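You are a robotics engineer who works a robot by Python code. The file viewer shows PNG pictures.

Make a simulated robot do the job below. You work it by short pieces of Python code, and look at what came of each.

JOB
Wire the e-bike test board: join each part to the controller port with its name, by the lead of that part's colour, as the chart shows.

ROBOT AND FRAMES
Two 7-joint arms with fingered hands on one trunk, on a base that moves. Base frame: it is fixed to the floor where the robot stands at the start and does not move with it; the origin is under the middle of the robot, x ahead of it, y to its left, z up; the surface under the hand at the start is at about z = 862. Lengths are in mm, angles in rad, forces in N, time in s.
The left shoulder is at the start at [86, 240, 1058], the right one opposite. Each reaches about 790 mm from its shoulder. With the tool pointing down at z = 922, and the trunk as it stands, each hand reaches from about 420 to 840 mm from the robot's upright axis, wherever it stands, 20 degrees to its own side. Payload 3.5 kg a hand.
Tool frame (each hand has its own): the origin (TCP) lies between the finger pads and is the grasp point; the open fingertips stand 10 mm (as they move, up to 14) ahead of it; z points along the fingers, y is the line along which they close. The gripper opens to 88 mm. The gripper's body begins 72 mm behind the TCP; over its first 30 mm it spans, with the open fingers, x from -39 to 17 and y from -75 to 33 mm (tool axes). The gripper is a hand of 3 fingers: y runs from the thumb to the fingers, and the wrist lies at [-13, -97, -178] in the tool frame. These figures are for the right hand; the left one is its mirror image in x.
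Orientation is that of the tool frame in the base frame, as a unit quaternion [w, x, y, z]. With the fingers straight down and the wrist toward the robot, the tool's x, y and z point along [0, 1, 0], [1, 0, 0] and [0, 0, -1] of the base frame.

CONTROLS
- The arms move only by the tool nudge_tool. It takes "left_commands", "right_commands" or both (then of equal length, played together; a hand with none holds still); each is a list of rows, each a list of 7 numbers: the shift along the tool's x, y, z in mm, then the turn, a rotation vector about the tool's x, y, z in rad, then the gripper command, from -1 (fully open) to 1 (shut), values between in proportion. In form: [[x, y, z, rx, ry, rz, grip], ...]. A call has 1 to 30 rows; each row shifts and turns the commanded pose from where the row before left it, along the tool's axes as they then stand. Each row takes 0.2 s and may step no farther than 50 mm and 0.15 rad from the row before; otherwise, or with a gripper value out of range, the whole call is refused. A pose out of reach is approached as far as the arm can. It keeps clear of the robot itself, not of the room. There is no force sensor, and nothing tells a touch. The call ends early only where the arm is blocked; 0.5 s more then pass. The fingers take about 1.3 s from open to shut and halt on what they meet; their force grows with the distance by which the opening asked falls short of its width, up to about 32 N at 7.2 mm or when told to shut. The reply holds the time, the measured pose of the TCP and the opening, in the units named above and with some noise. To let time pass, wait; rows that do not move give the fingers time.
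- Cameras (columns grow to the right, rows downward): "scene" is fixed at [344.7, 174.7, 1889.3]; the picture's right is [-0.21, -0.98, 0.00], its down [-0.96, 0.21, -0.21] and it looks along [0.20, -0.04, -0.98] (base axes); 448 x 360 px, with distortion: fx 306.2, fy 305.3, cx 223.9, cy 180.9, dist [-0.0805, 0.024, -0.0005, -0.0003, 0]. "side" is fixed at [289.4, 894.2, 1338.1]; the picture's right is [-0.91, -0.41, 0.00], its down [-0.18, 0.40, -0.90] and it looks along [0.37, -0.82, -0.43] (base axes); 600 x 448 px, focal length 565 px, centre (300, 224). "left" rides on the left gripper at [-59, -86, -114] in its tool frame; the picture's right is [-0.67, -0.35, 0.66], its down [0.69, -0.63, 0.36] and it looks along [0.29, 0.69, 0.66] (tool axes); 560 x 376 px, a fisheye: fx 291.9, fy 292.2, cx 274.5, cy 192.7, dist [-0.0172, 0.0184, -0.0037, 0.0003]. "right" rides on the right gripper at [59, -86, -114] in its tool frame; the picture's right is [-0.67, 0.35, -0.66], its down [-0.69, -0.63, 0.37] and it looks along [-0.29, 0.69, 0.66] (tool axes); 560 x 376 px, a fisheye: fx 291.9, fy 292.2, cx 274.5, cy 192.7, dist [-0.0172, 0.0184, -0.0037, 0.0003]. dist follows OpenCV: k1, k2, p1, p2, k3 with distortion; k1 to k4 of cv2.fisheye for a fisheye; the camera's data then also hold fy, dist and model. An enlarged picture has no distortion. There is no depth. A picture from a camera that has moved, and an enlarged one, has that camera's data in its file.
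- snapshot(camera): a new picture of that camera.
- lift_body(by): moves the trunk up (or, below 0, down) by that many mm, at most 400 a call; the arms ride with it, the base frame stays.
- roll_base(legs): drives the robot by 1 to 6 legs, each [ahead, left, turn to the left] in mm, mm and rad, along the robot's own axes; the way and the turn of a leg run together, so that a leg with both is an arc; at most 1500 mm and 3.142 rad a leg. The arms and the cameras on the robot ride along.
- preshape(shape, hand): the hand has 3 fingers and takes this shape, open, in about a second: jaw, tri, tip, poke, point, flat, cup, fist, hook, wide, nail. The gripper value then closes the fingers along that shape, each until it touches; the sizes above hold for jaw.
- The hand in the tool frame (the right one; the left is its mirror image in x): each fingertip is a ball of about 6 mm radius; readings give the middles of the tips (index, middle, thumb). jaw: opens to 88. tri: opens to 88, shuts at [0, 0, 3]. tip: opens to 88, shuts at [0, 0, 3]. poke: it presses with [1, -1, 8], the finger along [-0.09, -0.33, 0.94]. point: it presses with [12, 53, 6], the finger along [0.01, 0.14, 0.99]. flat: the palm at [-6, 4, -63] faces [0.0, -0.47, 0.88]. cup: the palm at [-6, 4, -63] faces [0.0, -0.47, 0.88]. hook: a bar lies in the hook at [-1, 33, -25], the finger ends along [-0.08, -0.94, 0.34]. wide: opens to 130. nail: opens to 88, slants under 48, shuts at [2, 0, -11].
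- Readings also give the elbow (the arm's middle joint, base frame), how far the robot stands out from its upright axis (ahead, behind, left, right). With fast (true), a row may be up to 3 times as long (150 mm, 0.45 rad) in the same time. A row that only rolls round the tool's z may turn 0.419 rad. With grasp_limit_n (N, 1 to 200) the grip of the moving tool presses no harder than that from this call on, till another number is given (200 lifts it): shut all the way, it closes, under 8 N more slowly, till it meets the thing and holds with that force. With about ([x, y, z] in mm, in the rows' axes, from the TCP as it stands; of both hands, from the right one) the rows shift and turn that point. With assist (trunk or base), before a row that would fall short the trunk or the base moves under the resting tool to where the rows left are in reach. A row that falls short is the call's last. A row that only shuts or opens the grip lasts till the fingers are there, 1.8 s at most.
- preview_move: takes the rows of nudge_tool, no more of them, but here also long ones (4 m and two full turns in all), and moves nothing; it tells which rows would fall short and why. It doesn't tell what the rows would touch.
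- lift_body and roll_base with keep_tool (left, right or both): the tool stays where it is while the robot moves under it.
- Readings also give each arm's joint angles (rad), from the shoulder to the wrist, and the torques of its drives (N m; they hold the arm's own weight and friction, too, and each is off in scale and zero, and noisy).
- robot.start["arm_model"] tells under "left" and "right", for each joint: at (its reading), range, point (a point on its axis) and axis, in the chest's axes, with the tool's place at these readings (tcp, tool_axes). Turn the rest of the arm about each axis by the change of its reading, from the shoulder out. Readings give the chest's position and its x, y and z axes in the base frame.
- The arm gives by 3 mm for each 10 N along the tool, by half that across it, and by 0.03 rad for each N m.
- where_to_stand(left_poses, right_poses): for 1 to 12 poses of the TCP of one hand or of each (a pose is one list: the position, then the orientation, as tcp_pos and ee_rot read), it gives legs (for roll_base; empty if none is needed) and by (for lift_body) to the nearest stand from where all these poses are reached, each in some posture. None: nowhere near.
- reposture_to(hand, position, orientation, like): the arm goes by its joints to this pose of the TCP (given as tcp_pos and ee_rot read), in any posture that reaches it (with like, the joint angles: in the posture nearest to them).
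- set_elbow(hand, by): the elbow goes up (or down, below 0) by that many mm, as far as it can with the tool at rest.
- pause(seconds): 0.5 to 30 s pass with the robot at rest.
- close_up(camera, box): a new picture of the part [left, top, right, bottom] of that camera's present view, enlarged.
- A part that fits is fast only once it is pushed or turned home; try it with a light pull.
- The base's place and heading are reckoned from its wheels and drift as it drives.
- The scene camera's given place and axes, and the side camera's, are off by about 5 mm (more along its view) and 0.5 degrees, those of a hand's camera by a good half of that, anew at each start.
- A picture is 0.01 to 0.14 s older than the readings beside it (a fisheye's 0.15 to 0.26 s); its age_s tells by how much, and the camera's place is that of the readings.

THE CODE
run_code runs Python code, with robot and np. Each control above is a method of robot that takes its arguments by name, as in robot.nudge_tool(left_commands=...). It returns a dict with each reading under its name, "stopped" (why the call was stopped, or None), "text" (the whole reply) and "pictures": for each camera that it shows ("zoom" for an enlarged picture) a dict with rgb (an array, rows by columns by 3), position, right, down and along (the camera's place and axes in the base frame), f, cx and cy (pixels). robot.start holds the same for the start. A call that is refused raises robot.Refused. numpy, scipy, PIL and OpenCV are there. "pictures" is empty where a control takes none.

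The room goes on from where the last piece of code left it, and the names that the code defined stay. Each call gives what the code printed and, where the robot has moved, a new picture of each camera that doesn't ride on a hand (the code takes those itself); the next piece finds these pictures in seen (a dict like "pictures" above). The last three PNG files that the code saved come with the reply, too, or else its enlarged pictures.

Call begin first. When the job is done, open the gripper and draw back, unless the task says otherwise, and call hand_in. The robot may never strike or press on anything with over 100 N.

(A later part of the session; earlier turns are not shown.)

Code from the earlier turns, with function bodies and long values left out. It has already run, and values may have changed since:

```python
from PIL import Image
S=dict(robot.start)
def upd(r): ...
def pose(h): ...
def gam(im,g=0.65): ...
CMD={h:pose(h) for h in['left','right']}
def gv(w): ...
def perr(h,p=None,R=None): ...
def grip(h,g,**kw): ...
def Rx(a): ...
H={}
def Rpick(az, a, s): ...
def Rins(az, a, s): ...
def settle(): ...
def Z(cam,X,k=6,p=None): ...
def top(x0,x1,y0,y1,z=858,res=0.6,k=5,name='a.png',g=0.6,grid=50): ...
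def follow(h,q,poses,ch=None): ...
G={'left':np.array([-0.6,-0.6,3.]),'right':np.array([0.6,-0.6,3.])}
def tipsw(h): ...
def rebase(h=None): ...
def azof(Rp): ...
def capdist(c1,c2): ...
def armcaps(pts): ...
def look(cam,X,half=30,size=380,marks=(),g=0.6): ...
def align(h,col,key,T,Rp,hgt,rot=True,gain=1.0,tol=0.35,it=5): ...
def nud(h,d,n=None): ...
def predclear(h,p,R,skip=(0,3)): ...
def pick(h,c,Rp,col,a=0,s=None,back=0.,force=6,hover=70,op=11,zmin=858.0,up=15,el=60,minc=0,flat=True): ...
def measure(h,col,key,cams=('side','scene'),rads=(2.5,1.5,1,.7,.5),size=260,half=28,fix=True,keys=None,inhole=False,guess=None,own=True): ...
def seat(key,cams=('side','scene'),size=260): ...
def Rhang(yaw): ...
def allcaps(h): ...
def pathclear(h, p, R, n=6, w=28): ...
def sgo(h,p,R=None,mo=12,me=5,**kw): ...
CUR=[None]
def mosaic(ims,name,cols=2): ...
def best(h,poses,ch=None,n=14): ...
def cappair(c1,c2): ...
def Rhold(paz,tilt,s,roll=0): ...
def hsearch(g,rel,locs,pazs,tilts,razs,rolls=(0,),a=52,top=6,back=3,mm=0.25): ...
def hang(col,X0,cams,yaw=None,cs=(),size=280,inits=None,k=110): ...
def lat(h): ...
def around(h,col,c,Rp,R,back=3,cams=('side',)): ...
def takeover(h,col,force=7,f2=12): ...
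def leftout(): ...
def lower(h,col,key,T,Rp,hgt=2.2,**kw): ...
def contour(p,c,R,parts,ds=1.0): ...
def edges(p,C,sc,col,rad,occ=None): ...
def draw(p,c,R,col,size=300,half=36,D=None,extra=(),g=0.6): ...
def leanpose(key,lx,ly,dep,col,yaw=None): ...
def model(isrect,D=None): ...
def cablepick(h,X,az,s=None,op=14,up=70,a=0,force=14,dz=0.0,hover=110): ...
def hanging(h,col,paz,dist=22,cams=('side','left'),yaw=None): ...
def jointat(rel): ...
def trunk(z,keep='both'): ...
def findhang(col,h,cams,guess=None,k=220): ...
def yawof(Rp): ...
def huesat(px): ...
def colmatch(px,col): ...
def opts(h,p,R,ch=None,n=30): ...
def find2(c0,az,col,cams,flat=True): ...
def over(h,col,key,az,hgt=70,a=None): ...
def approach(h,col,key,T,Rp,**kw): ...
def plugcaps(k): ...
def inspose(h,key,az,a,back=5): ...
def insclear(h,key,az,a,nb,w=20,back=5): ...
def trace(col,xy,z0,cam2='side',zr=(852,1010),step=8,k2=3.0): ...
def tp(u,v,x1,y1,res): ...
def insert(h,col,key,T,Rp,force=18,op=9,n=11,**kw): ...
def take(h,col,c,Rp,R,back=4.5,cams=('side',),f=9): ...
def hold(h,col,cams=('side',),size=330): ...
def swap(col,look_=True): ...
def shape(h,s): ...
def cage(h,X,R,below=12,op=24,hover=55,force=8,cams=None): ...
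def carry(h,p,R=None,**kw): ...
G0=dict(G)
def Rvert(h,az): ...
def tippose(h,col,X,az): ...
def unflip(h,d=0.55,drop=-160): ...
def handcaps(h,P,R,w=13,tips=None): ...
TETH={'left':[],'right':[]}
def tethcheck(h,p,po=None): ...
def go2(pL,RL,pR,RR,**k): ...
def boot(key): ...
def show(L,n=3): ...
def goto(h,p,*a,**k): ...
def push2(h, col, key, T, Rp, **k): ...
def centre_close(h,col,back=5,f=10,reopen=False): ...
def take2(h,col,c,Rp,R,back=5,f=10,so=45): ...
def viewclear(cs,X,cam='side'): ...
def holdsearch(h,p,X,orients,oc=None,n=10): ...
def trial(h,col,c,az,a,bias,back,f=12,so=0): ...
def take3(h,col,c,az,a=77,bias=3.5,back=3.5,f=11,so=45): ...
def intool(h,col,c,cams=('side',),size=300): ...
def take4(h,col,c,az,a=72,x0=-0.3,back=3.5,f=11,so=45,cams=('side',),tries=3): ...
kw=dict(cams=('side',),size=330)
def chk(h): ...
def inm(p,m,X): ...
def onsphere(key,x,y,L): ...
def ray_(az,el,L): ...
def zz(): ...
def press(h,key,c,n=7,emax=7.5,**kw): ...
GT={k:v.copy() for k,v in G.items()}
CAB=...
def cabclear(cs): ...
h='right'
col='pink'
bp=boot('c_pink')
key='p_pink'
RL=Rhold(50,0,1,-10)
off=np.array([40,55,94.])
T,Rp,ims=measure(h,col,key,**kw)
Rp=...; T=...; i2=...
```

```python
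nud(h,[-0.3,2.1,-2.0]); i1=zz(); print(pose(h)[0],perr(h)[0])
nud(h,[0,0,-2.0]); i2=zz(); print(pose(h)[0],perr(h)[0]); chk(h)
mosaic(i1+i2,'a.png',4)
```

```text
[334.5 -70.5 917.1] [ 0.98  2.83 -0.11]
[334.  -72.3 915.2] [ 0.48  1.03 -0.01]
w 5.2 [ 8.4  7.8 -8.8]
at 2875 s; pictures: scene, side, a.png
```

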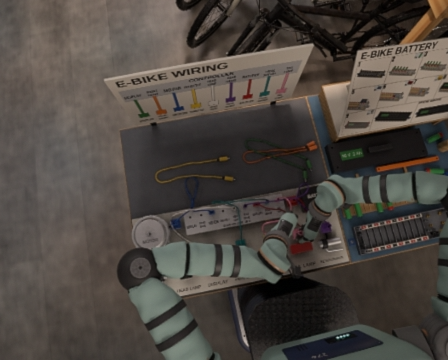

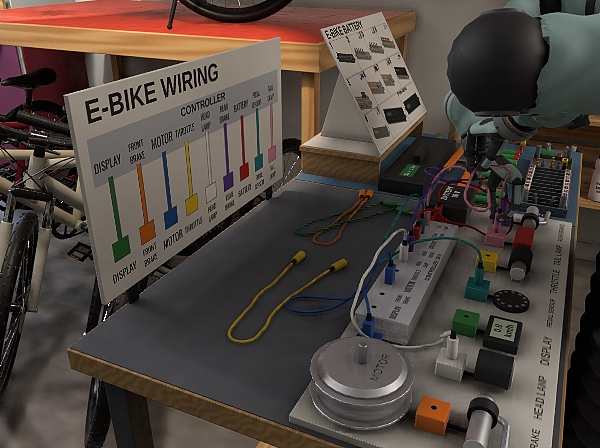

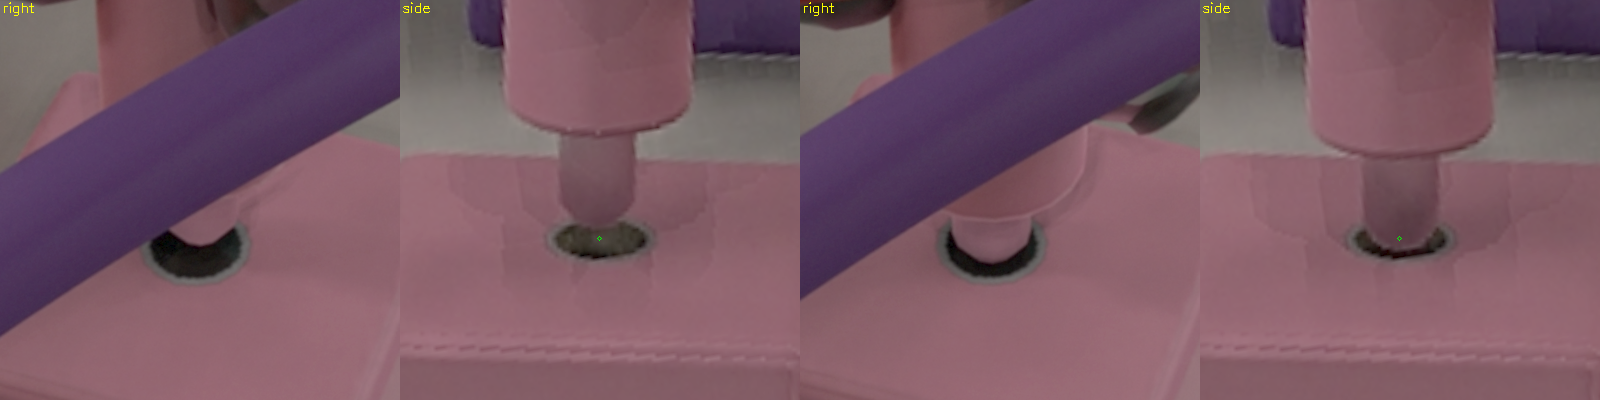

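```python
nud(h,[0,0.2,-1.8]); goto('left',CMD['left'][0]+[0,0,-5],step=4,quiet=True)
T,Rp,i1=measure(h,col,key,inhole=True,guess=(H[key]+[0,0,21],Rhang(0)),fix=False,**kw)
P,R=pose(h); pc=pathclear(h,P-32*R[:,2]+[0,0,48],R); print(pc); assert pc[0]>6
TETH['right']=[]
ok,T,Rp,ims=insert(h,col,key,T,Rp,force=12,**kw)
mosaic(i1+ims,'a.png',4)
```

```text
tip [-0.  -0.  -0.1] lean [-0.2  0.1] 42/134 101/150 a=79 ct [2.4 0.8 8.9] sh [1.4 2.1 1.5][] w 5.2 err [-1.3 -0.2  1.5] tq 10.4
(32.3, 21.2)
tip [-0.1  0.9 -0.6] lean [ 0.7 -2. ] 58/133 90/149 a=78 ct [1.4 1.9 9. ] sh [0.1 2.1 1.9][] w 3.8 err [0.1 0.2 2. ] tq 10.5
tip [-0.1  0.9 -1.3] lean [ 1.3 -0. ] 37/134 92/150 a=80 ct [1.9 1.2 8. ] sh [2.3 2.2 1.3][] w 3.8 err [-2.8  0.9  2.3] tq 9.8
tip [-0.  -0.  -2.5] lean [ 1.3 -1.4] 52/133 78/150 a=79 ct [2.  1.5 7.6] sh [0.7 2.  1.6][] w 3.8 err [-1.2  0.6  2.6] tq 9.0
tip [-0.  -0.  -3.2] lean [ 1.  -1.2] 41/134 82/150 a=79 ct [0.6 1.8 6.2] sh [0.6 1.6 1.3][] w 3.8 err [-1.7 -0.2  2.9] tq 8.7
tip [ 0.  -0.  -6.1] lean [ 0.2 -0.3] 25/136 68/150 a=79 ct [0.9 1.5 4.5] sh [ 0.3  0.2 -0.2][] w 3.8 err [-1.3  1.8  2.2] tq 9.2
tip [-0.   0.5 -8.9] lean [-0.1  3.7] 15/130 77/154 a=82 ct [-1.1  3.4  5.1] sh [ 0.3 -1.5 -2.3][] w 3.8 err [-0.8 -0.2  3.9] tq 9.2
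depth 8.9 of 8.5
pull test: tip [-0.   0.7 -9.4] lean [0.  4.5] 13/130 82/154 a=83 ct [-1.2  3.1  4.7] sh [ 0.7 -2.2 -3.3][] w 3.1 err [-1.4 -0.  -0.8] tq 10.9
ok True ['c_white', 'c_blue', 'p_blue', 'p_white', 'c_red', 'p_red', 'c_teal', 'p_teal', 'c_purple', 'p_purple', 'c_pink', 'p_pink']
at 2894 s; pictures: scene, side, a.png
```

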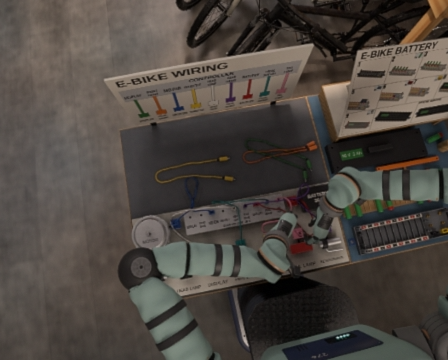

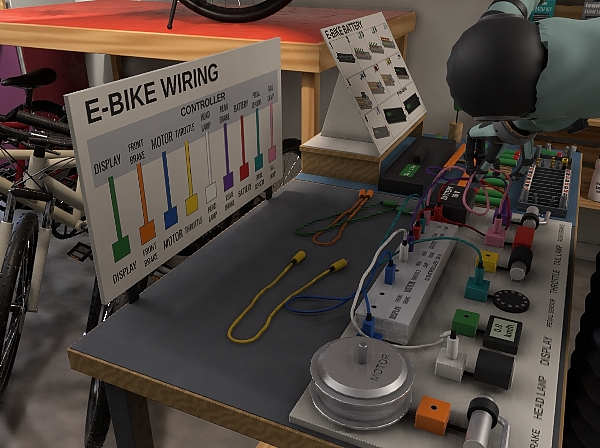

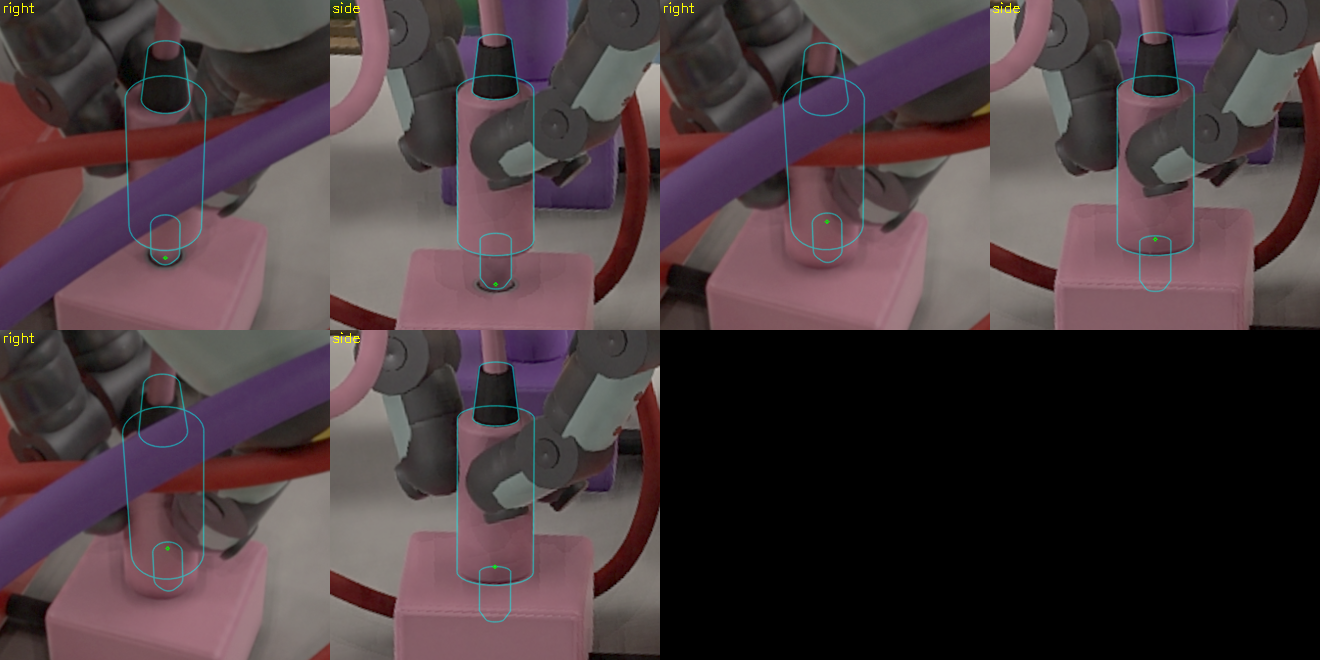

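```python
CUR[0]=None; TETH['left']=[(boot('p_pink'),108)]
print(sgo('right',CMD['right'][0]+[-5,-25,70],step=10)); print(sgo('right',[360,-260,1130],step=20))
p=np.array([392,-66,1006.]); print(sgo('left',p,RL,step=5)); settle(); i1=look('side',p-[0,0,30],80,450)
grip('left',gv(50)); upd(robot.pause(seconds=1.5)); i2=look('side',p-[0,0,30],80,450); TETH['left']=[]
goto('left',p+[0,0,25],step=5,quiet=True); settle()
mosaic([i1,i2,look('side',p-[0,0,30],80,450),look('left',p,80,450)],'a.png',4)
```

```text
(43.0, 58.2)
(80.0, 134.3)
(156.5, 64.1)
at 2907 s; pictures: scene, side, a.png
```

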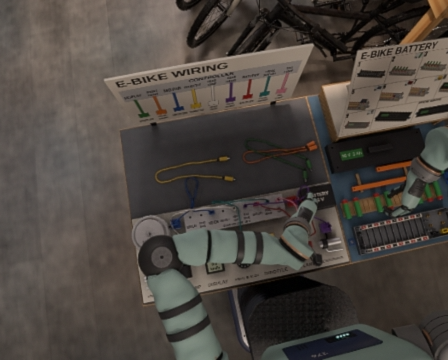

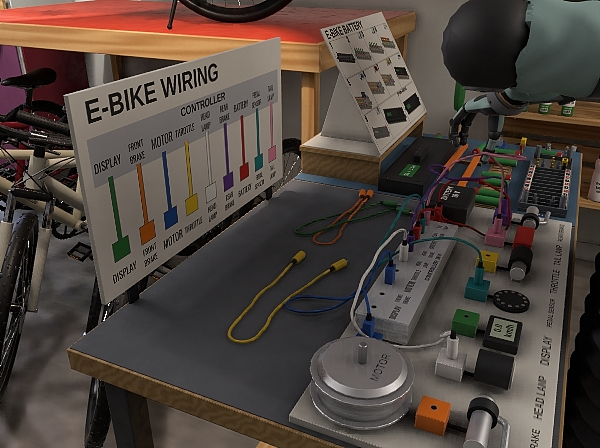

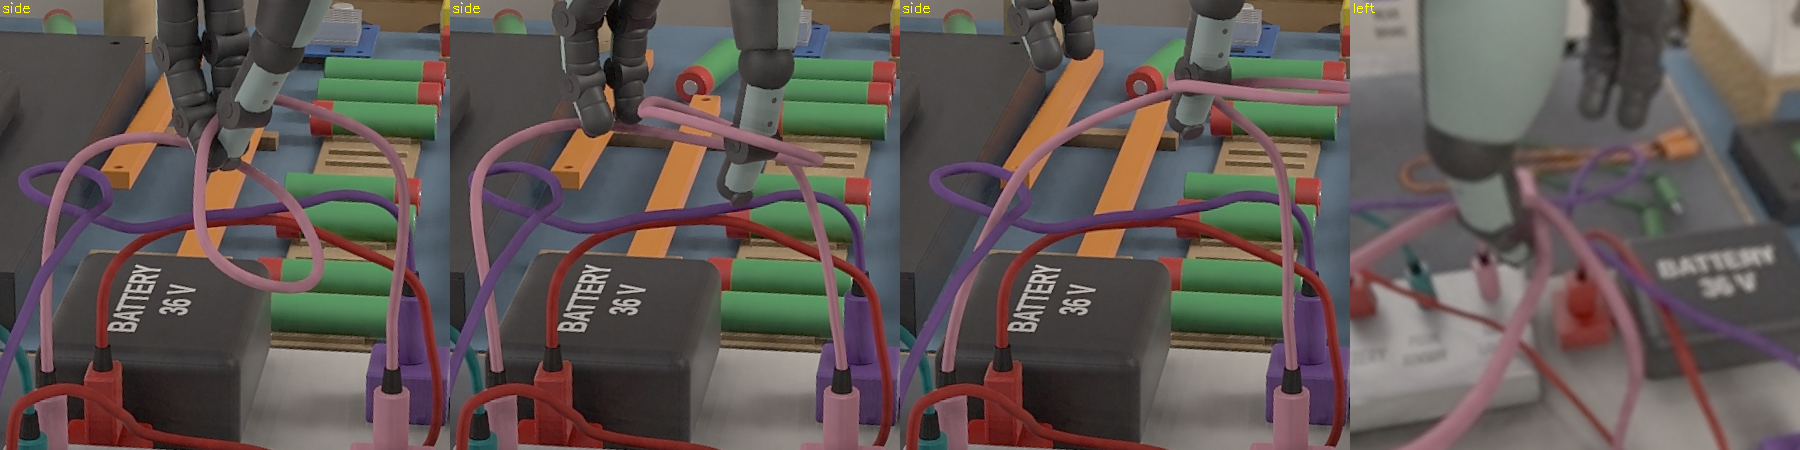

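```python
P,R=pose('left'); th=tipsw('left')[2]; print(th,tipsw('left').round(0))
mosaic([look('side',th,110,600),look('right',th,110,600),look('left',th+[-10,0,-10],90,600)],'a.png',3)
```

```text
[ 368.04  -44.79 1023.78] [[ 412.  -91. 1035.]
 [ 422.  -78. 1034.]
 [ 368.  -45. 1024.]]
at 2907 s; pictures: a.png
```

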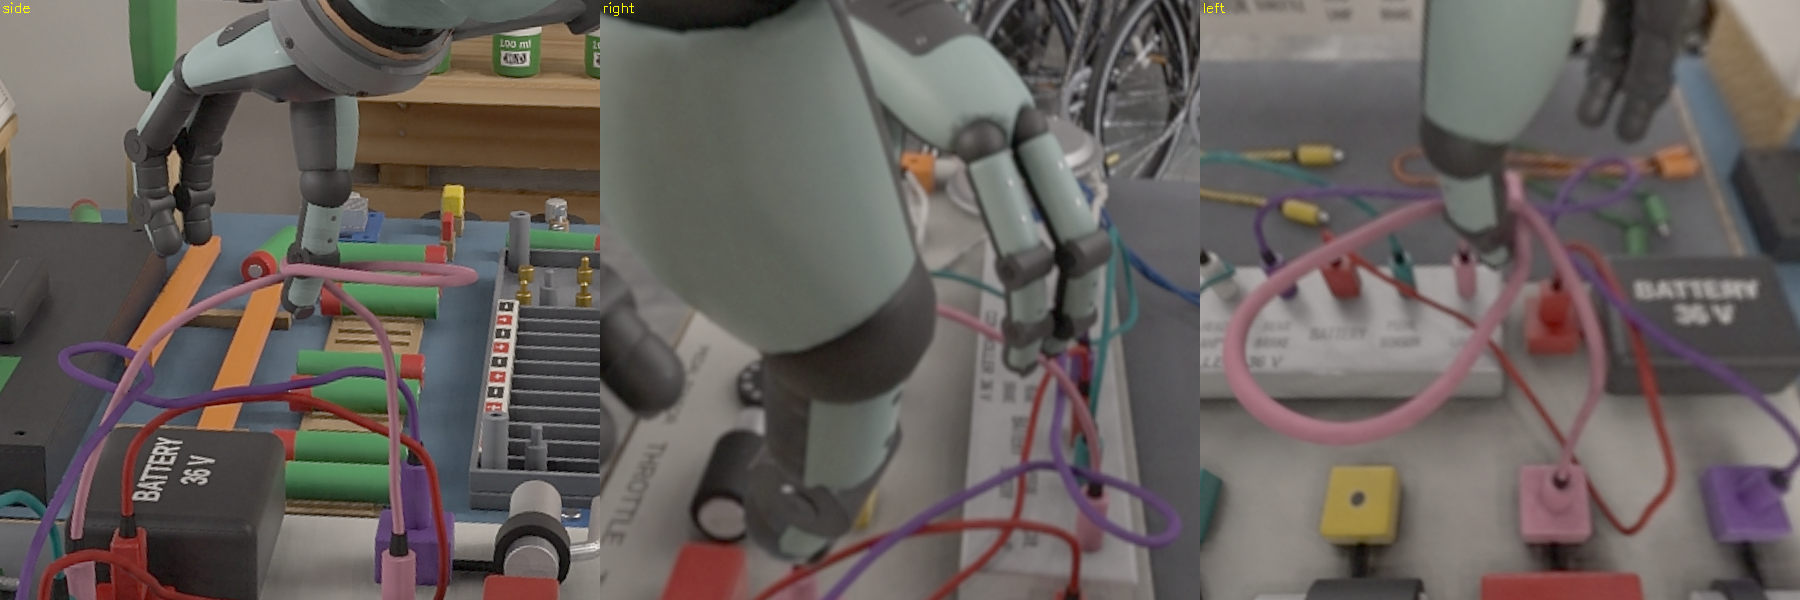

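```python
P,R=CMD['left']; ims=[]
for d in[(5,-12,-22),(-10,10,-22),(-12,14,5),(-12,14,28)]:
    goto('left',P+np.array(d,float),step=4,quiet=True); settle(); ims.append(look('side',[370,-45,1000],100,450))
mosaic(ims,'a.png',4)
```

```text
at 2916 s; pictures: scene, side, a.png
```

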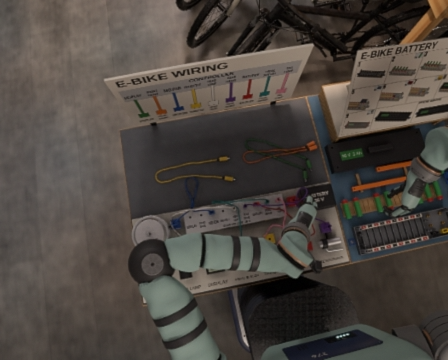

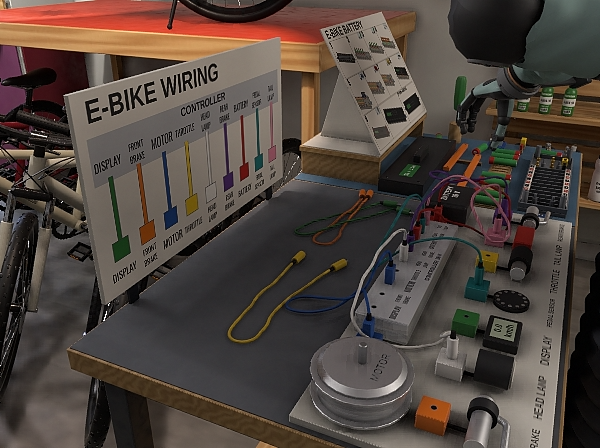

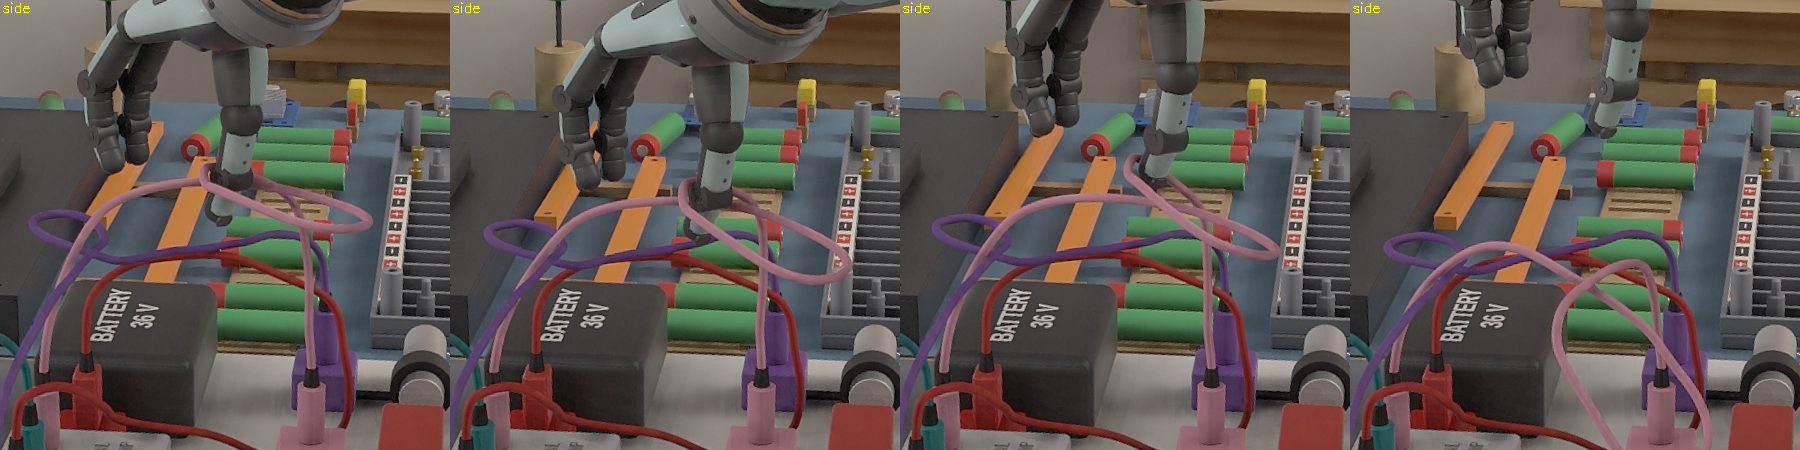

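```python
print(sgo('left',[420,0,1130],RL,step=15)); print(sgo('left',[450,420,1200],RL,step=25)); settle()
raw=top(260,720,-240,430,z=870,res=0.5,k=4)
Image.fromarray(gam(Z('side',np.array([380,60,920.]),k=3),0.55)).save('b.png')
for k in('p_pink','c_pink','p_red','p_purple','c_purple','c_red'): seat(k)
```

```text
(165.2, 121.4)
(285.0, 185.9)
p_pink shoulder-hole [-0.02  0.01 -0.12] lean [-0.   0.9] ['93/150', '11/105']
c_pink shoulder-hole [-0.01  0.07 -2.42] lean [-0.6  2.3] ['46/144', '32/101']
p_red shoulder-hole [-0.02  0.   -0.06] lean [-0.3  1. ] ['77/151', '19/112']
p_purple shoulder-hole [-0.23 -0.01 -0.21] lean [-0.5  1. ] ['53/152', '24/111']
c_purple shoulder-hole [ 0.06  0.01 -0.2 ] lean [0.2 0.9] ['79/141', '23/92']
c_red shoulder-hole [-0.35 -0.02  0.37] lean [2.2 1.7] ['76/150', '28/108']
at 2923 s; pictures: scene, side, a.png, b.png
```

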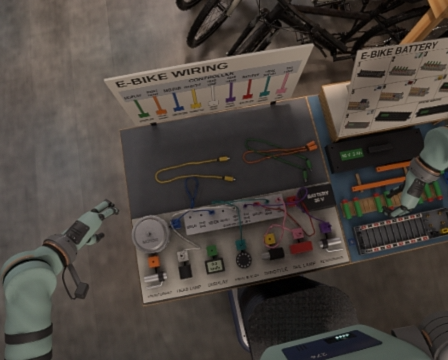

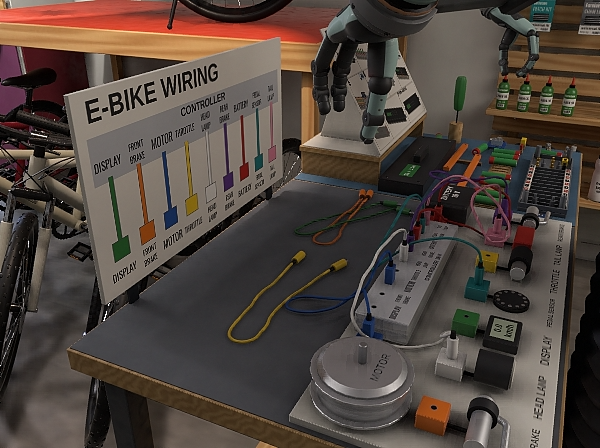

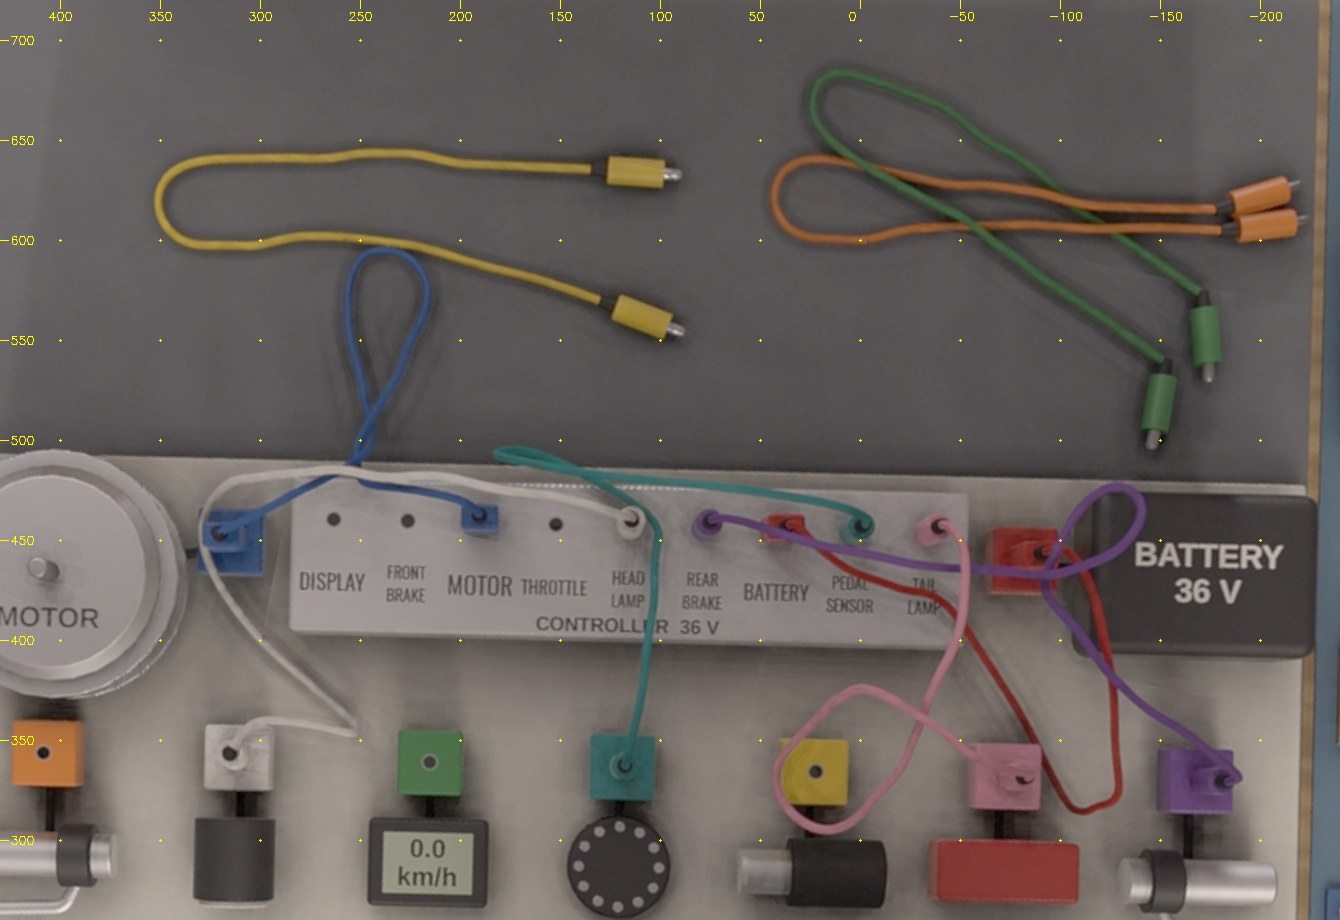

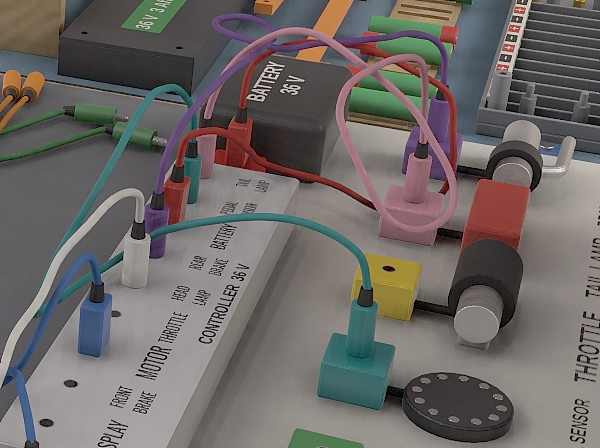

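```python
trunk(1150); h='right'; col='yellow'
CAB['purple']=[(453,80,935),(446,50,982),(433,10,995),(423,-62,1000),(450,-92,1015),(458,-90,1015),(425,-62,995),(370,-110,980),(330,-166,925)]
CAB['pink']=[(450,-28,933),(440,-30,985),(400,-28,1005),(350,-10,985),(310,15,935),(335,50,925),(372,20,960),(345,-40,985),(332,-71,921)]
c,Rp,ims=find2((561,112),-115,col,('scene','side'))
for s,a in[(-1,0),(-1,-15),(-1,-25),(1,-20),(1,-35)]:
    R=Rpick(azof(Rp),a,s); f=follow('right',S['right_joint angles'],[(np.array([480,-80,1150.]),R),(c+[0,0,160],R),(c+[0,0,70],R),(c,R)])
    cr=handcaps('right',c,R,24)+armcaps(f[3][3]); print(s,a,[(round(float(o[0]),2),round(float(o[1]),1)) for o in f],f[3][3][3].round(0),cabclear(cr))
for az in(-100,-115,-130):
    m,Q=best('right',[(H['c_yellow']+[0,0,17],Rins(az,77,1)),(H['c_orange']+[0,0,17],Rins(az-15,77,1)),(H['c_green']+[0,0,17],Rins(az-25,77,1)),(H['p_green']+[0,0,17],Rins(az,77,1)),(H['p_orange']+[0,0,17],Rins(az-45,77,1))]); print(az,m.round(2))
```

```text
trunk z 1153.4
found yellow [564.1 107.7 857.1] az -111.2 pitch -0.0 roll -0.0 ['53/94', '69/74']
-1 0 [(0.0, 298.6), (0.0, 422.7), (0.0, 484.9), (0.0, 531.6)] [ 311. -195.  981.] {'purple': -13, 'teal': -7, 'red': -9, 'pink': -15}
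-1 -15 [(0.0, 365.7), (0.0, 512.8), (0.0, 565.5), (0.0, 591.0)] [ 202. -177.  890.] {'purple': 5, 'teal': -27, 'red': 11, 'pink': -19}
-1 -25 [(0.0, 157.6), (0.37, 0.0), (0.36, 0.0), (0.38, 0.0)] [ 366. -201. 1100.] {'purple': -24, 'teal': -39, 'red': 39, 'pink': -9}
1 -20 [(0.71, 0.0), (0.38, 64.3), (0.4, 67.3), (0.4, 83.3)] [ 355. -134. 1126.] {'purple': 35, 'teal': 61, 'red': 85, 'pink': 66}
1 -35 [(0.72, 0.0), (0.16, 2.4), (0.04, 14.5), (0.04, 35.8)] [ 336. -108. 1088.] {'purple': 0, 'teal': 65, 'red': 48, 'pink': 33}
-100 [ 0.25 -1.   -1.    0.35 -1.  ]
-115 [ 0.5   0.26  0.07  0.45 -1.  ]
-130 [ 0.59  0.43  0.3   0.53 -1.  ]
at 2925 s; pictures: scene, side, 5705_zoom.png, 5706_zoom.png
```

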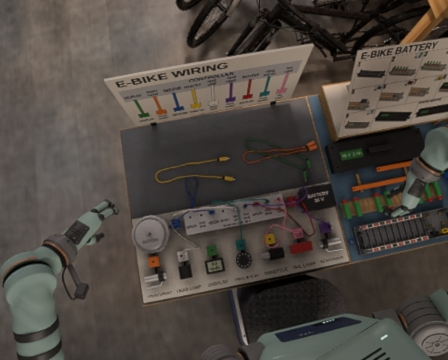

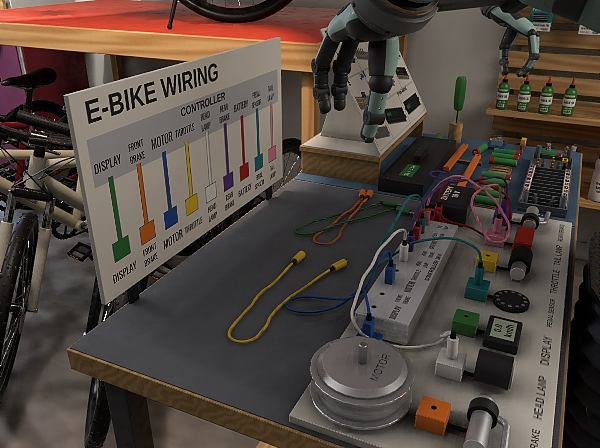

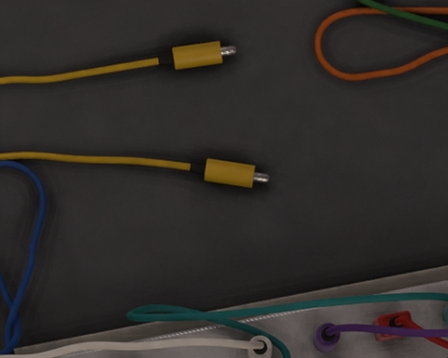

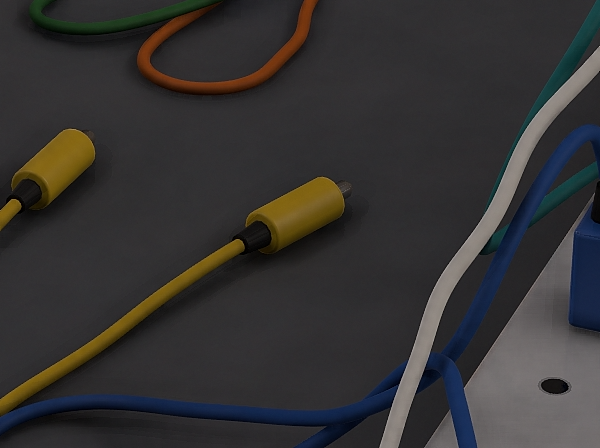

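```python
h='left'; shape(h,'tip'); G[h]=G0[h].copy(); trunk(1195)
c,Rp,ims=find2((637,110),-92,col,('scene','side'))
R=Rpick(azof(Rp),0,-1); Rs=Rpick(-135,12,-1)@Rx(20); 
if Rs[2,1]>0: Rs=Rpick(-135,12,-1)@Rx(-20)
ps=[(np.array([600,220,1060.]),R),(c+[0,0,70],R),(c,R),(np.array([595,50,885.]),Rpick(-115,8,-1)),(np.array([545,-20,865.]),Rs)]
f=follow(h,S['left_joint angles'],ps)
for p_,o in zip(ps,f): print(round(o[0],2),round(o[1],1),o[3][3].round(0),cabclear(handcaps(h,*p_,10)+armcaps(o[3])))
print(Rs.round(2))
```

```text
trunk z 1192.3
found yellow [637.6 110.7 857.2] az -93.9 pitch -0.0 roll -0.0 ['63/95', '61/65']
0.34 0.0 [ 285.  422. 1272.] {'purple': 212, 'teal': 163, 'red': 324, 'pink': 258}
0.93 0.0 [ 346.  325. 1184.] {'purple': 96, 'teal': 81, 'red': 185, 'pink': 128}
1.0 0.0 [ 344.  310. 1139.] {'purple': 77, 'teal': 49, 'red': 161, 'pink': 113}
1.05 0.0 [ 340.  328. 1148.] {'purple': 36, 'teal': 25, 'red': 140, 'pink': 78}
0.71 0.0 [ 351.  221. 1129.] {'purple': 44, 'teal': 44, 'red': 93, 'pink': 41}
[[ 0.69  0.61 -0.38]
 [ 0.69 -0.71  0.1 ]
 [-0.21 -0.33 -0.92]]
at 2928 s; pictures: scene, side, 5710_zoom.png, 5711_zoom.png
```

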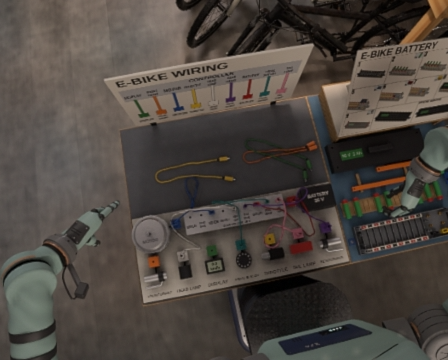

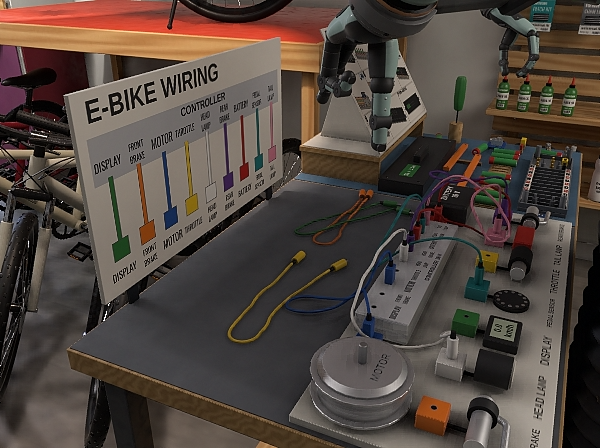

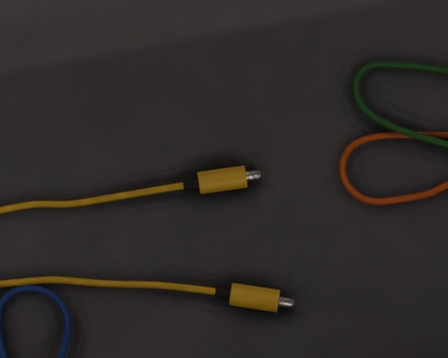

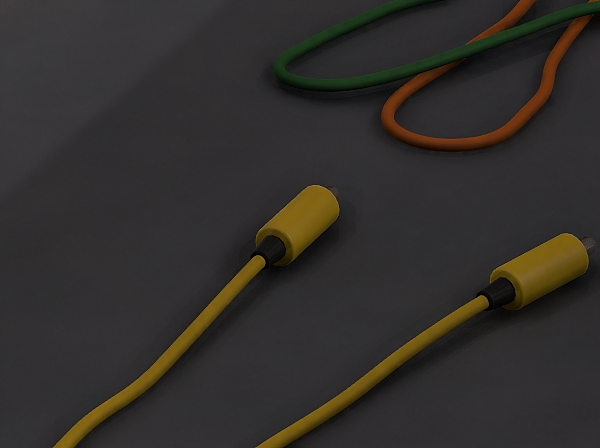

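```python
print(sgo(h,[600,220,1060],R,step=25))
ims=pick(h,c,Rp,col,a=0,s=-1,back=2,force=7,op=11,el=0,up=18)
print(carry(h,*ps[3],step=6),S['left_grip_width'])
print(carry(h,np.array([545,-20,874.]),Rs,step=6),S['left_grip_width']); settle()
dz=858.0-tipsw(h)[[0,2],2].min(); print(dz); goto(h,CMD[h][0]+[0,0,dz],contact=True,quiet=True,step=3); settle(); print(tipsw(h).round(1))
grip(h,gv(24)); goto(h,CMD[h][0]+[0,0,40],step=8,quiet=True); goto(h,CMD[h][0]+[25,25,60],step=15,quiet=True)
print(sgo(h,[590,290,1100],Rhold(55,0,1,-10),step=25)); shape('left','tri'); G['left']=GT['left'].copy()
raw=top(490,720,-120,380,z=855,res=0.5,k=4); mosaic(ims,'b.png')
```

```text
(355.2, 163.2)
([(72.7, 'fore', 'a_c_blue'), (74.8, 'fore', 'a_c_white'), (77.4, 'wr2', 'a_c_white')], 0.97, 0.0) [346.8, 327.5, 1197.8]
([(73.1, 'fore', 'a_c_blue'), (74.9, 'fore', 'a_c_white'), (77.4, 'wr2', 'a_c_white')], 0.96, 0.0) [344.6, 316.7, 1163.7]
refit [-0.5  1.6  0. ] -94.2 ['62/93']
down: off [-0.4  0.3 -1.2] cmd [ 0.5  0.2 -2. ] tips z [855.6 856.5]
w 6.1 5.3
in tool [-2.6 -1.6  2.2] a=-2.8 side=-1.9 tip [-25.   -2.4   1.1] ['51/90'] w 5.3 | world dir [-0.11 -0.99  0.05]
(324.0, 45.9) 5.3
(269.4, 28.6) 4.2
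-9.921430215084456
[[547.9 -25.  858.8]
 [566.3 -18.8 908.8]
 [537.6 -10.5 866.5]]
(319.6, 139.8)
at 2967 s; pictures: scene, side, a.png, b.png
```

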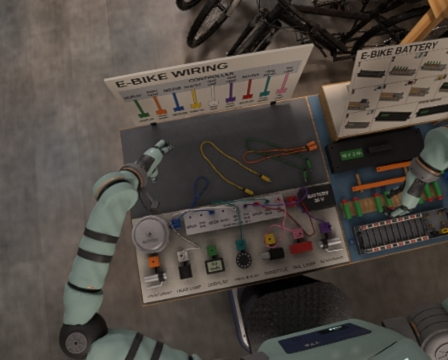

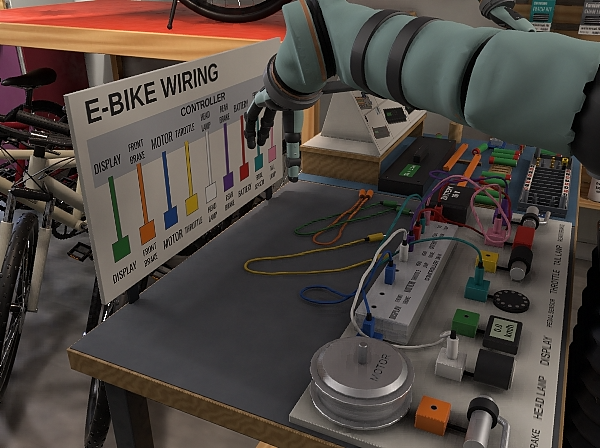

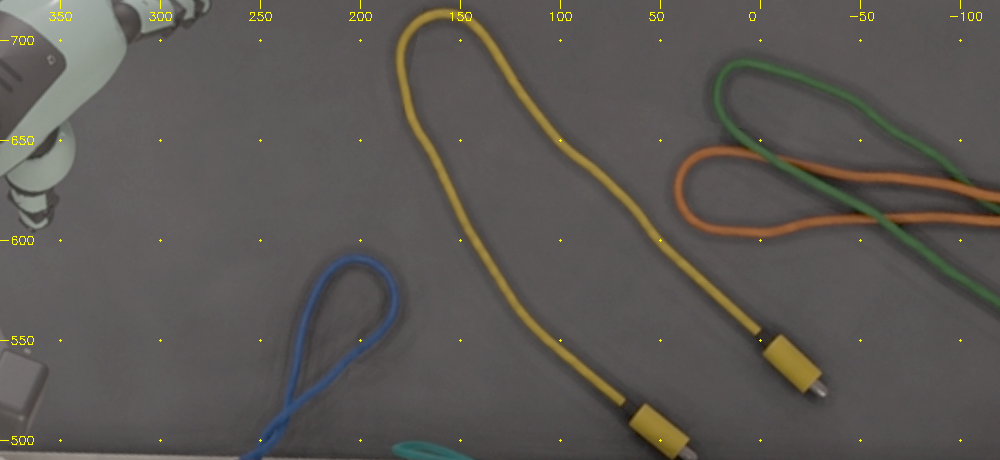

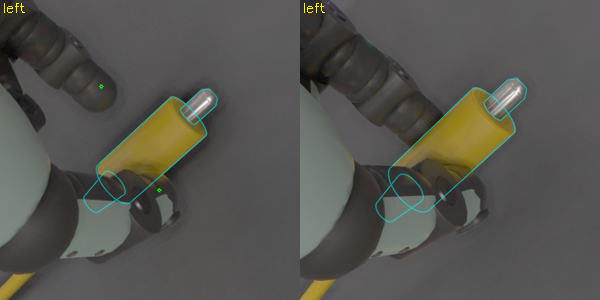

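```python
h='right'; shape(h,'tip'); G[h]=G0[h].copy(); grip(h,gv(24))
c,Rp,ims=find2((538,-16),-135,col,('scene','side'))
for a in(5,-5,-15):
    R=Rpick(azof(Rp),a,1); f=follow('right',S['right_joint angles'],[(np.array([470,-130,1150.]),R),(c+[0,0,160],R),(c+[0,0,70],R),(c,R)])
    cr=handcaps('right',c,R,24)+armcaps(f[3][3]); print(a,[(round(float(o[0]),2),round(float(o[1]),1)) for o in f],f[3][3][3].round(0),cabclear(cr))
R=Rpick(azof(Rp),-8,1)
print(sgo(h,[470,-130,1150],R,step=25)); print(sgo(h,c+[0,0,160],R,step=20)); print(sgo(h,c+[0,0,80],R,step=15)); upd(robot.set_elbow(hand=h,by=45)); rebase(h)
f=follow(h,S['right_joint angles'],[(c,R)])[0]; print(round(f[0],2),f[3][3].round(0),cabclear(handcaps(h,c,R,24)+armcaps(f[3])),predclear(h,c,R))
```

```text
found yellow [537.6 -15.9 857.1] az -133.2 pitch -0.1 roll 0.0 ['64/96', '70/84']
5 [(0.67, 0.0), (0.16, 4.4), (0.23, 28.8), (0.44, 56.0)] [ 352. -182. 1146.] {'purple': 41, 'teal': 52, 'red': 95, 'pink': 57}
-5 [(0.67, 0.0), (0.72, 0.0), (0.6, 0.0), (0.16, 1.7)] [ 339. -159. 1117.] {'purple': 20, 'teal': 47, 'red': 71, 'pink': 46}
-15 [(0.68, 0.0), (0.91, 0.0), (0.9, 0.0), (0.72, 0.0)] [ 355. -245. 1134.] {'purple': 45, 'teal': 44, 'red': 70, 'pink': 37}
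(357.3, 129.7)
(251.7, 101.3)
(255.5, 61.8)
0.36 [ 353. -189. 1144.] {'purple': 37, 'teal': 46, 'red': 79, 'pink': 44} ([(27.2, 'm', 'board'), (27.7, 'm', 'board'), (28.8, 'palm', 'ctrl')], 0.18, 0.0)
at 2978 s; pictures: scene, side, 5762_zoom.png, 5763_zoom.png
```

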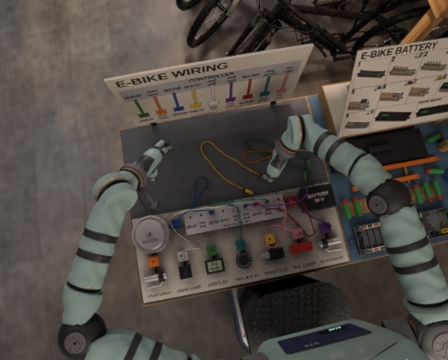

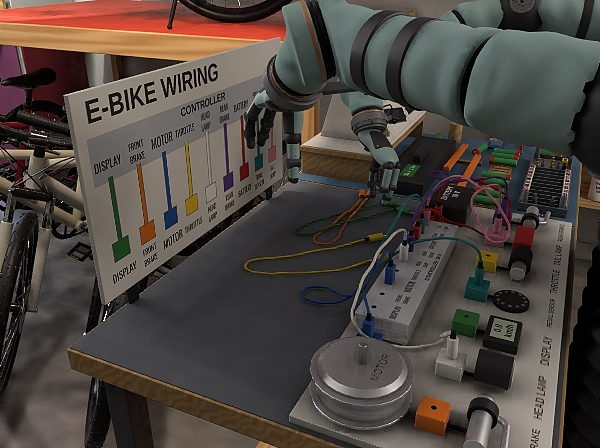

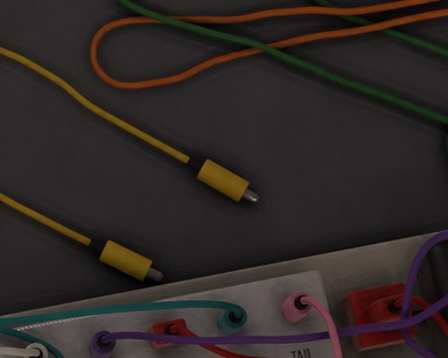

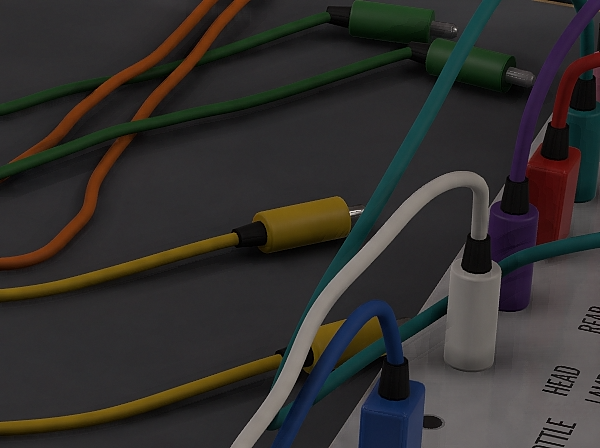

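```python
ims=pick(h,c,Rp,col,a=-13,s=1,back=2,force=7,op=11,el=0,up=18)
print(carry(h,np.array([542,-14,930.]),Rpick(225,-16,1),step=6),S['right_grip_width'])
print(carry(h,np.array([545,-12,990.]),Rpick(225,-20,1),step=6),S['right_grip_width']); settle()
raw=top(490,800,-60,300,z=900,res=0.5,k=5)
mosaic([gam(Z('side',np.array([620,70,920.]),k=3),0.55)]+ims,'b.png',3)
```

```text
([(28.1, 'palm', 'ctrl'), (29.6, 'm', 'board'), (30.1, 'm', 'board')], 0.24, 0.0) [358.4, -210.6, 1248.5]
([(28.1, 'palm', 'ctrl'), (29.6, 'm', 'board'), (30.1, 'm', 'board')], 0.36, 0.0) [361.6, -211.6, 1184.2]
refit [-1.2 -3.2  0. ] -133.1 ['74/88']
down: off [-0.2  0.5 -0.1] cmd [-1.5  1.5 -1. ] tips z [857.9 859. ]
w 7.7 5.3
in tool [ 1.1 -1.1  3.9] a=-19.0 side=-3.4 tip [22.2 -2.4 -3.4] ['47/83'] w 5.3 | world dir [-0.64 -0.77  0.1 ]
(278.7, 36.7) 5.3
(262.9, 62.9) 6.1
at 2996 s; pictures: scene, side, a.png, b.png
```

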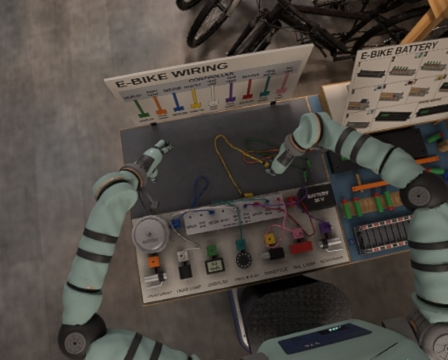

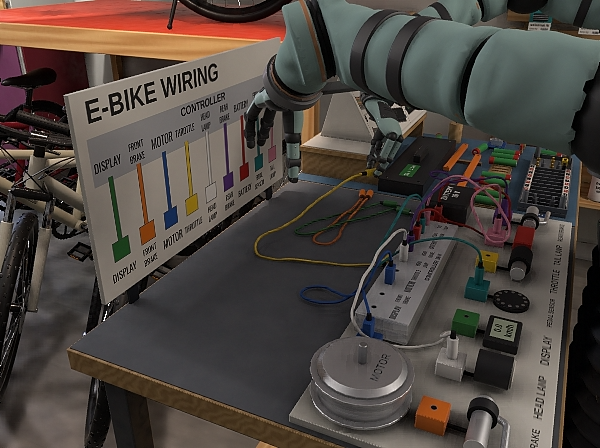

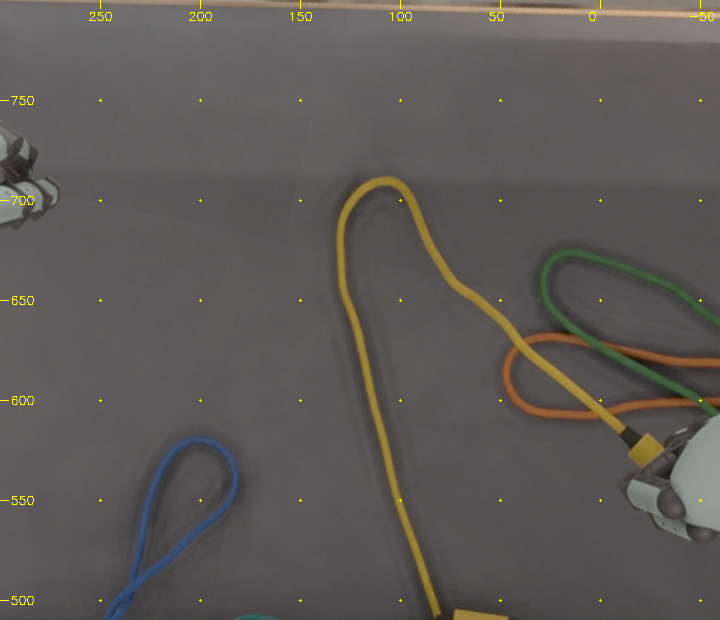

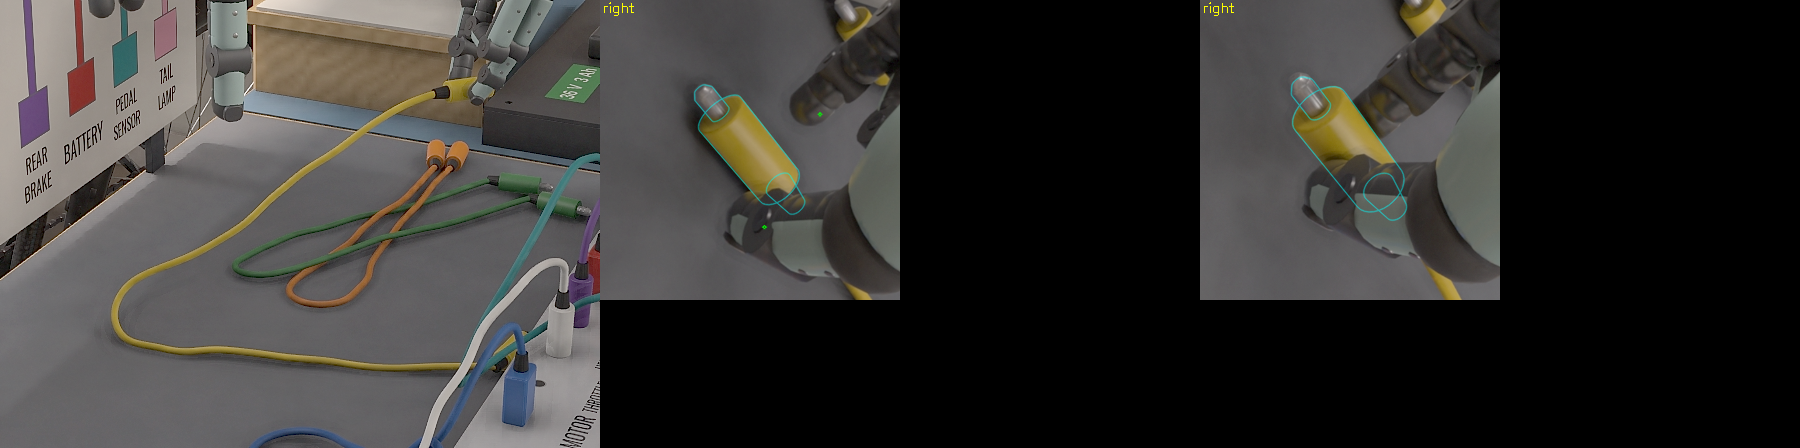

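```python
pts=[tp(u,v,800,300,0.5) for u,v in[(622,429),(590,400),(555,372),(522,345),(503,322),(478,300),(455,282),(432,247),(415,210),(403,187)]]
L,im=trace('yellow',pts,900,zr=(852,1020)); show(L,2); print(S['right_grip_width'])
s=np.r_[0,np.cumsum(np.linalg.norm(np.diff(L,axis=0),axis=1))]; i=int(np.argmin(abs(s-160))); X=L[i]; d=L[min(i+2,len(L)-1)]-L[i-2]; d/=np.linalg.norm(d); print(X,d)
paz=np.degrees(np.arctan2(d[1],d[0])); pit=np.degrees(np.arcsin(d[2])); print(paz,pit)
R=Rhold(max(paz,40),-8,1,-8); tgc=X+R[:,2]*14-R@G['left']
f=follow('left',S['left_joint angles'],[(tgc-R[:,2]*110,R),(tgc-R[:,2]*55,R),(tgc,R)]); print([(round(o[0],2),round(o[1],1)) for o in f],tgc,capdist(handcaps('left',tgc,R,28)+armcaps(f[-1][3]),allcaps('right')))
Image.fromarray(im).save('a.png')
```

```text
[(0, 0, 565, 5, 984), (2, 15, 576, 16, 981), (4, 32, 587, 26, 975), (6, 51, 600, 37, 965), (8, 70, 612, 47, 955), (10, 93, 628, 56, 942), (12, 117, 643, 66, 926), (14, 141, 659, 76, 911), (16, 164, 677, 84, 899), (18, 186, 696, 90, 888), (20, 209, 715, 97, 878)]
5.7
[677.    83.98 899.  ] [ 0.81  0.3  -0.51]
20.682826149714266 -30.38906681970379
[(np.float64(0.67), np.float64(0.0)), (np.float64(0.57), np.float64(0.0)), (np.float64(0.26), np.float64(0.0))] [676.    82.18 888.16] 107.97316539196973
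at 2996 s; pictures: a.png
```

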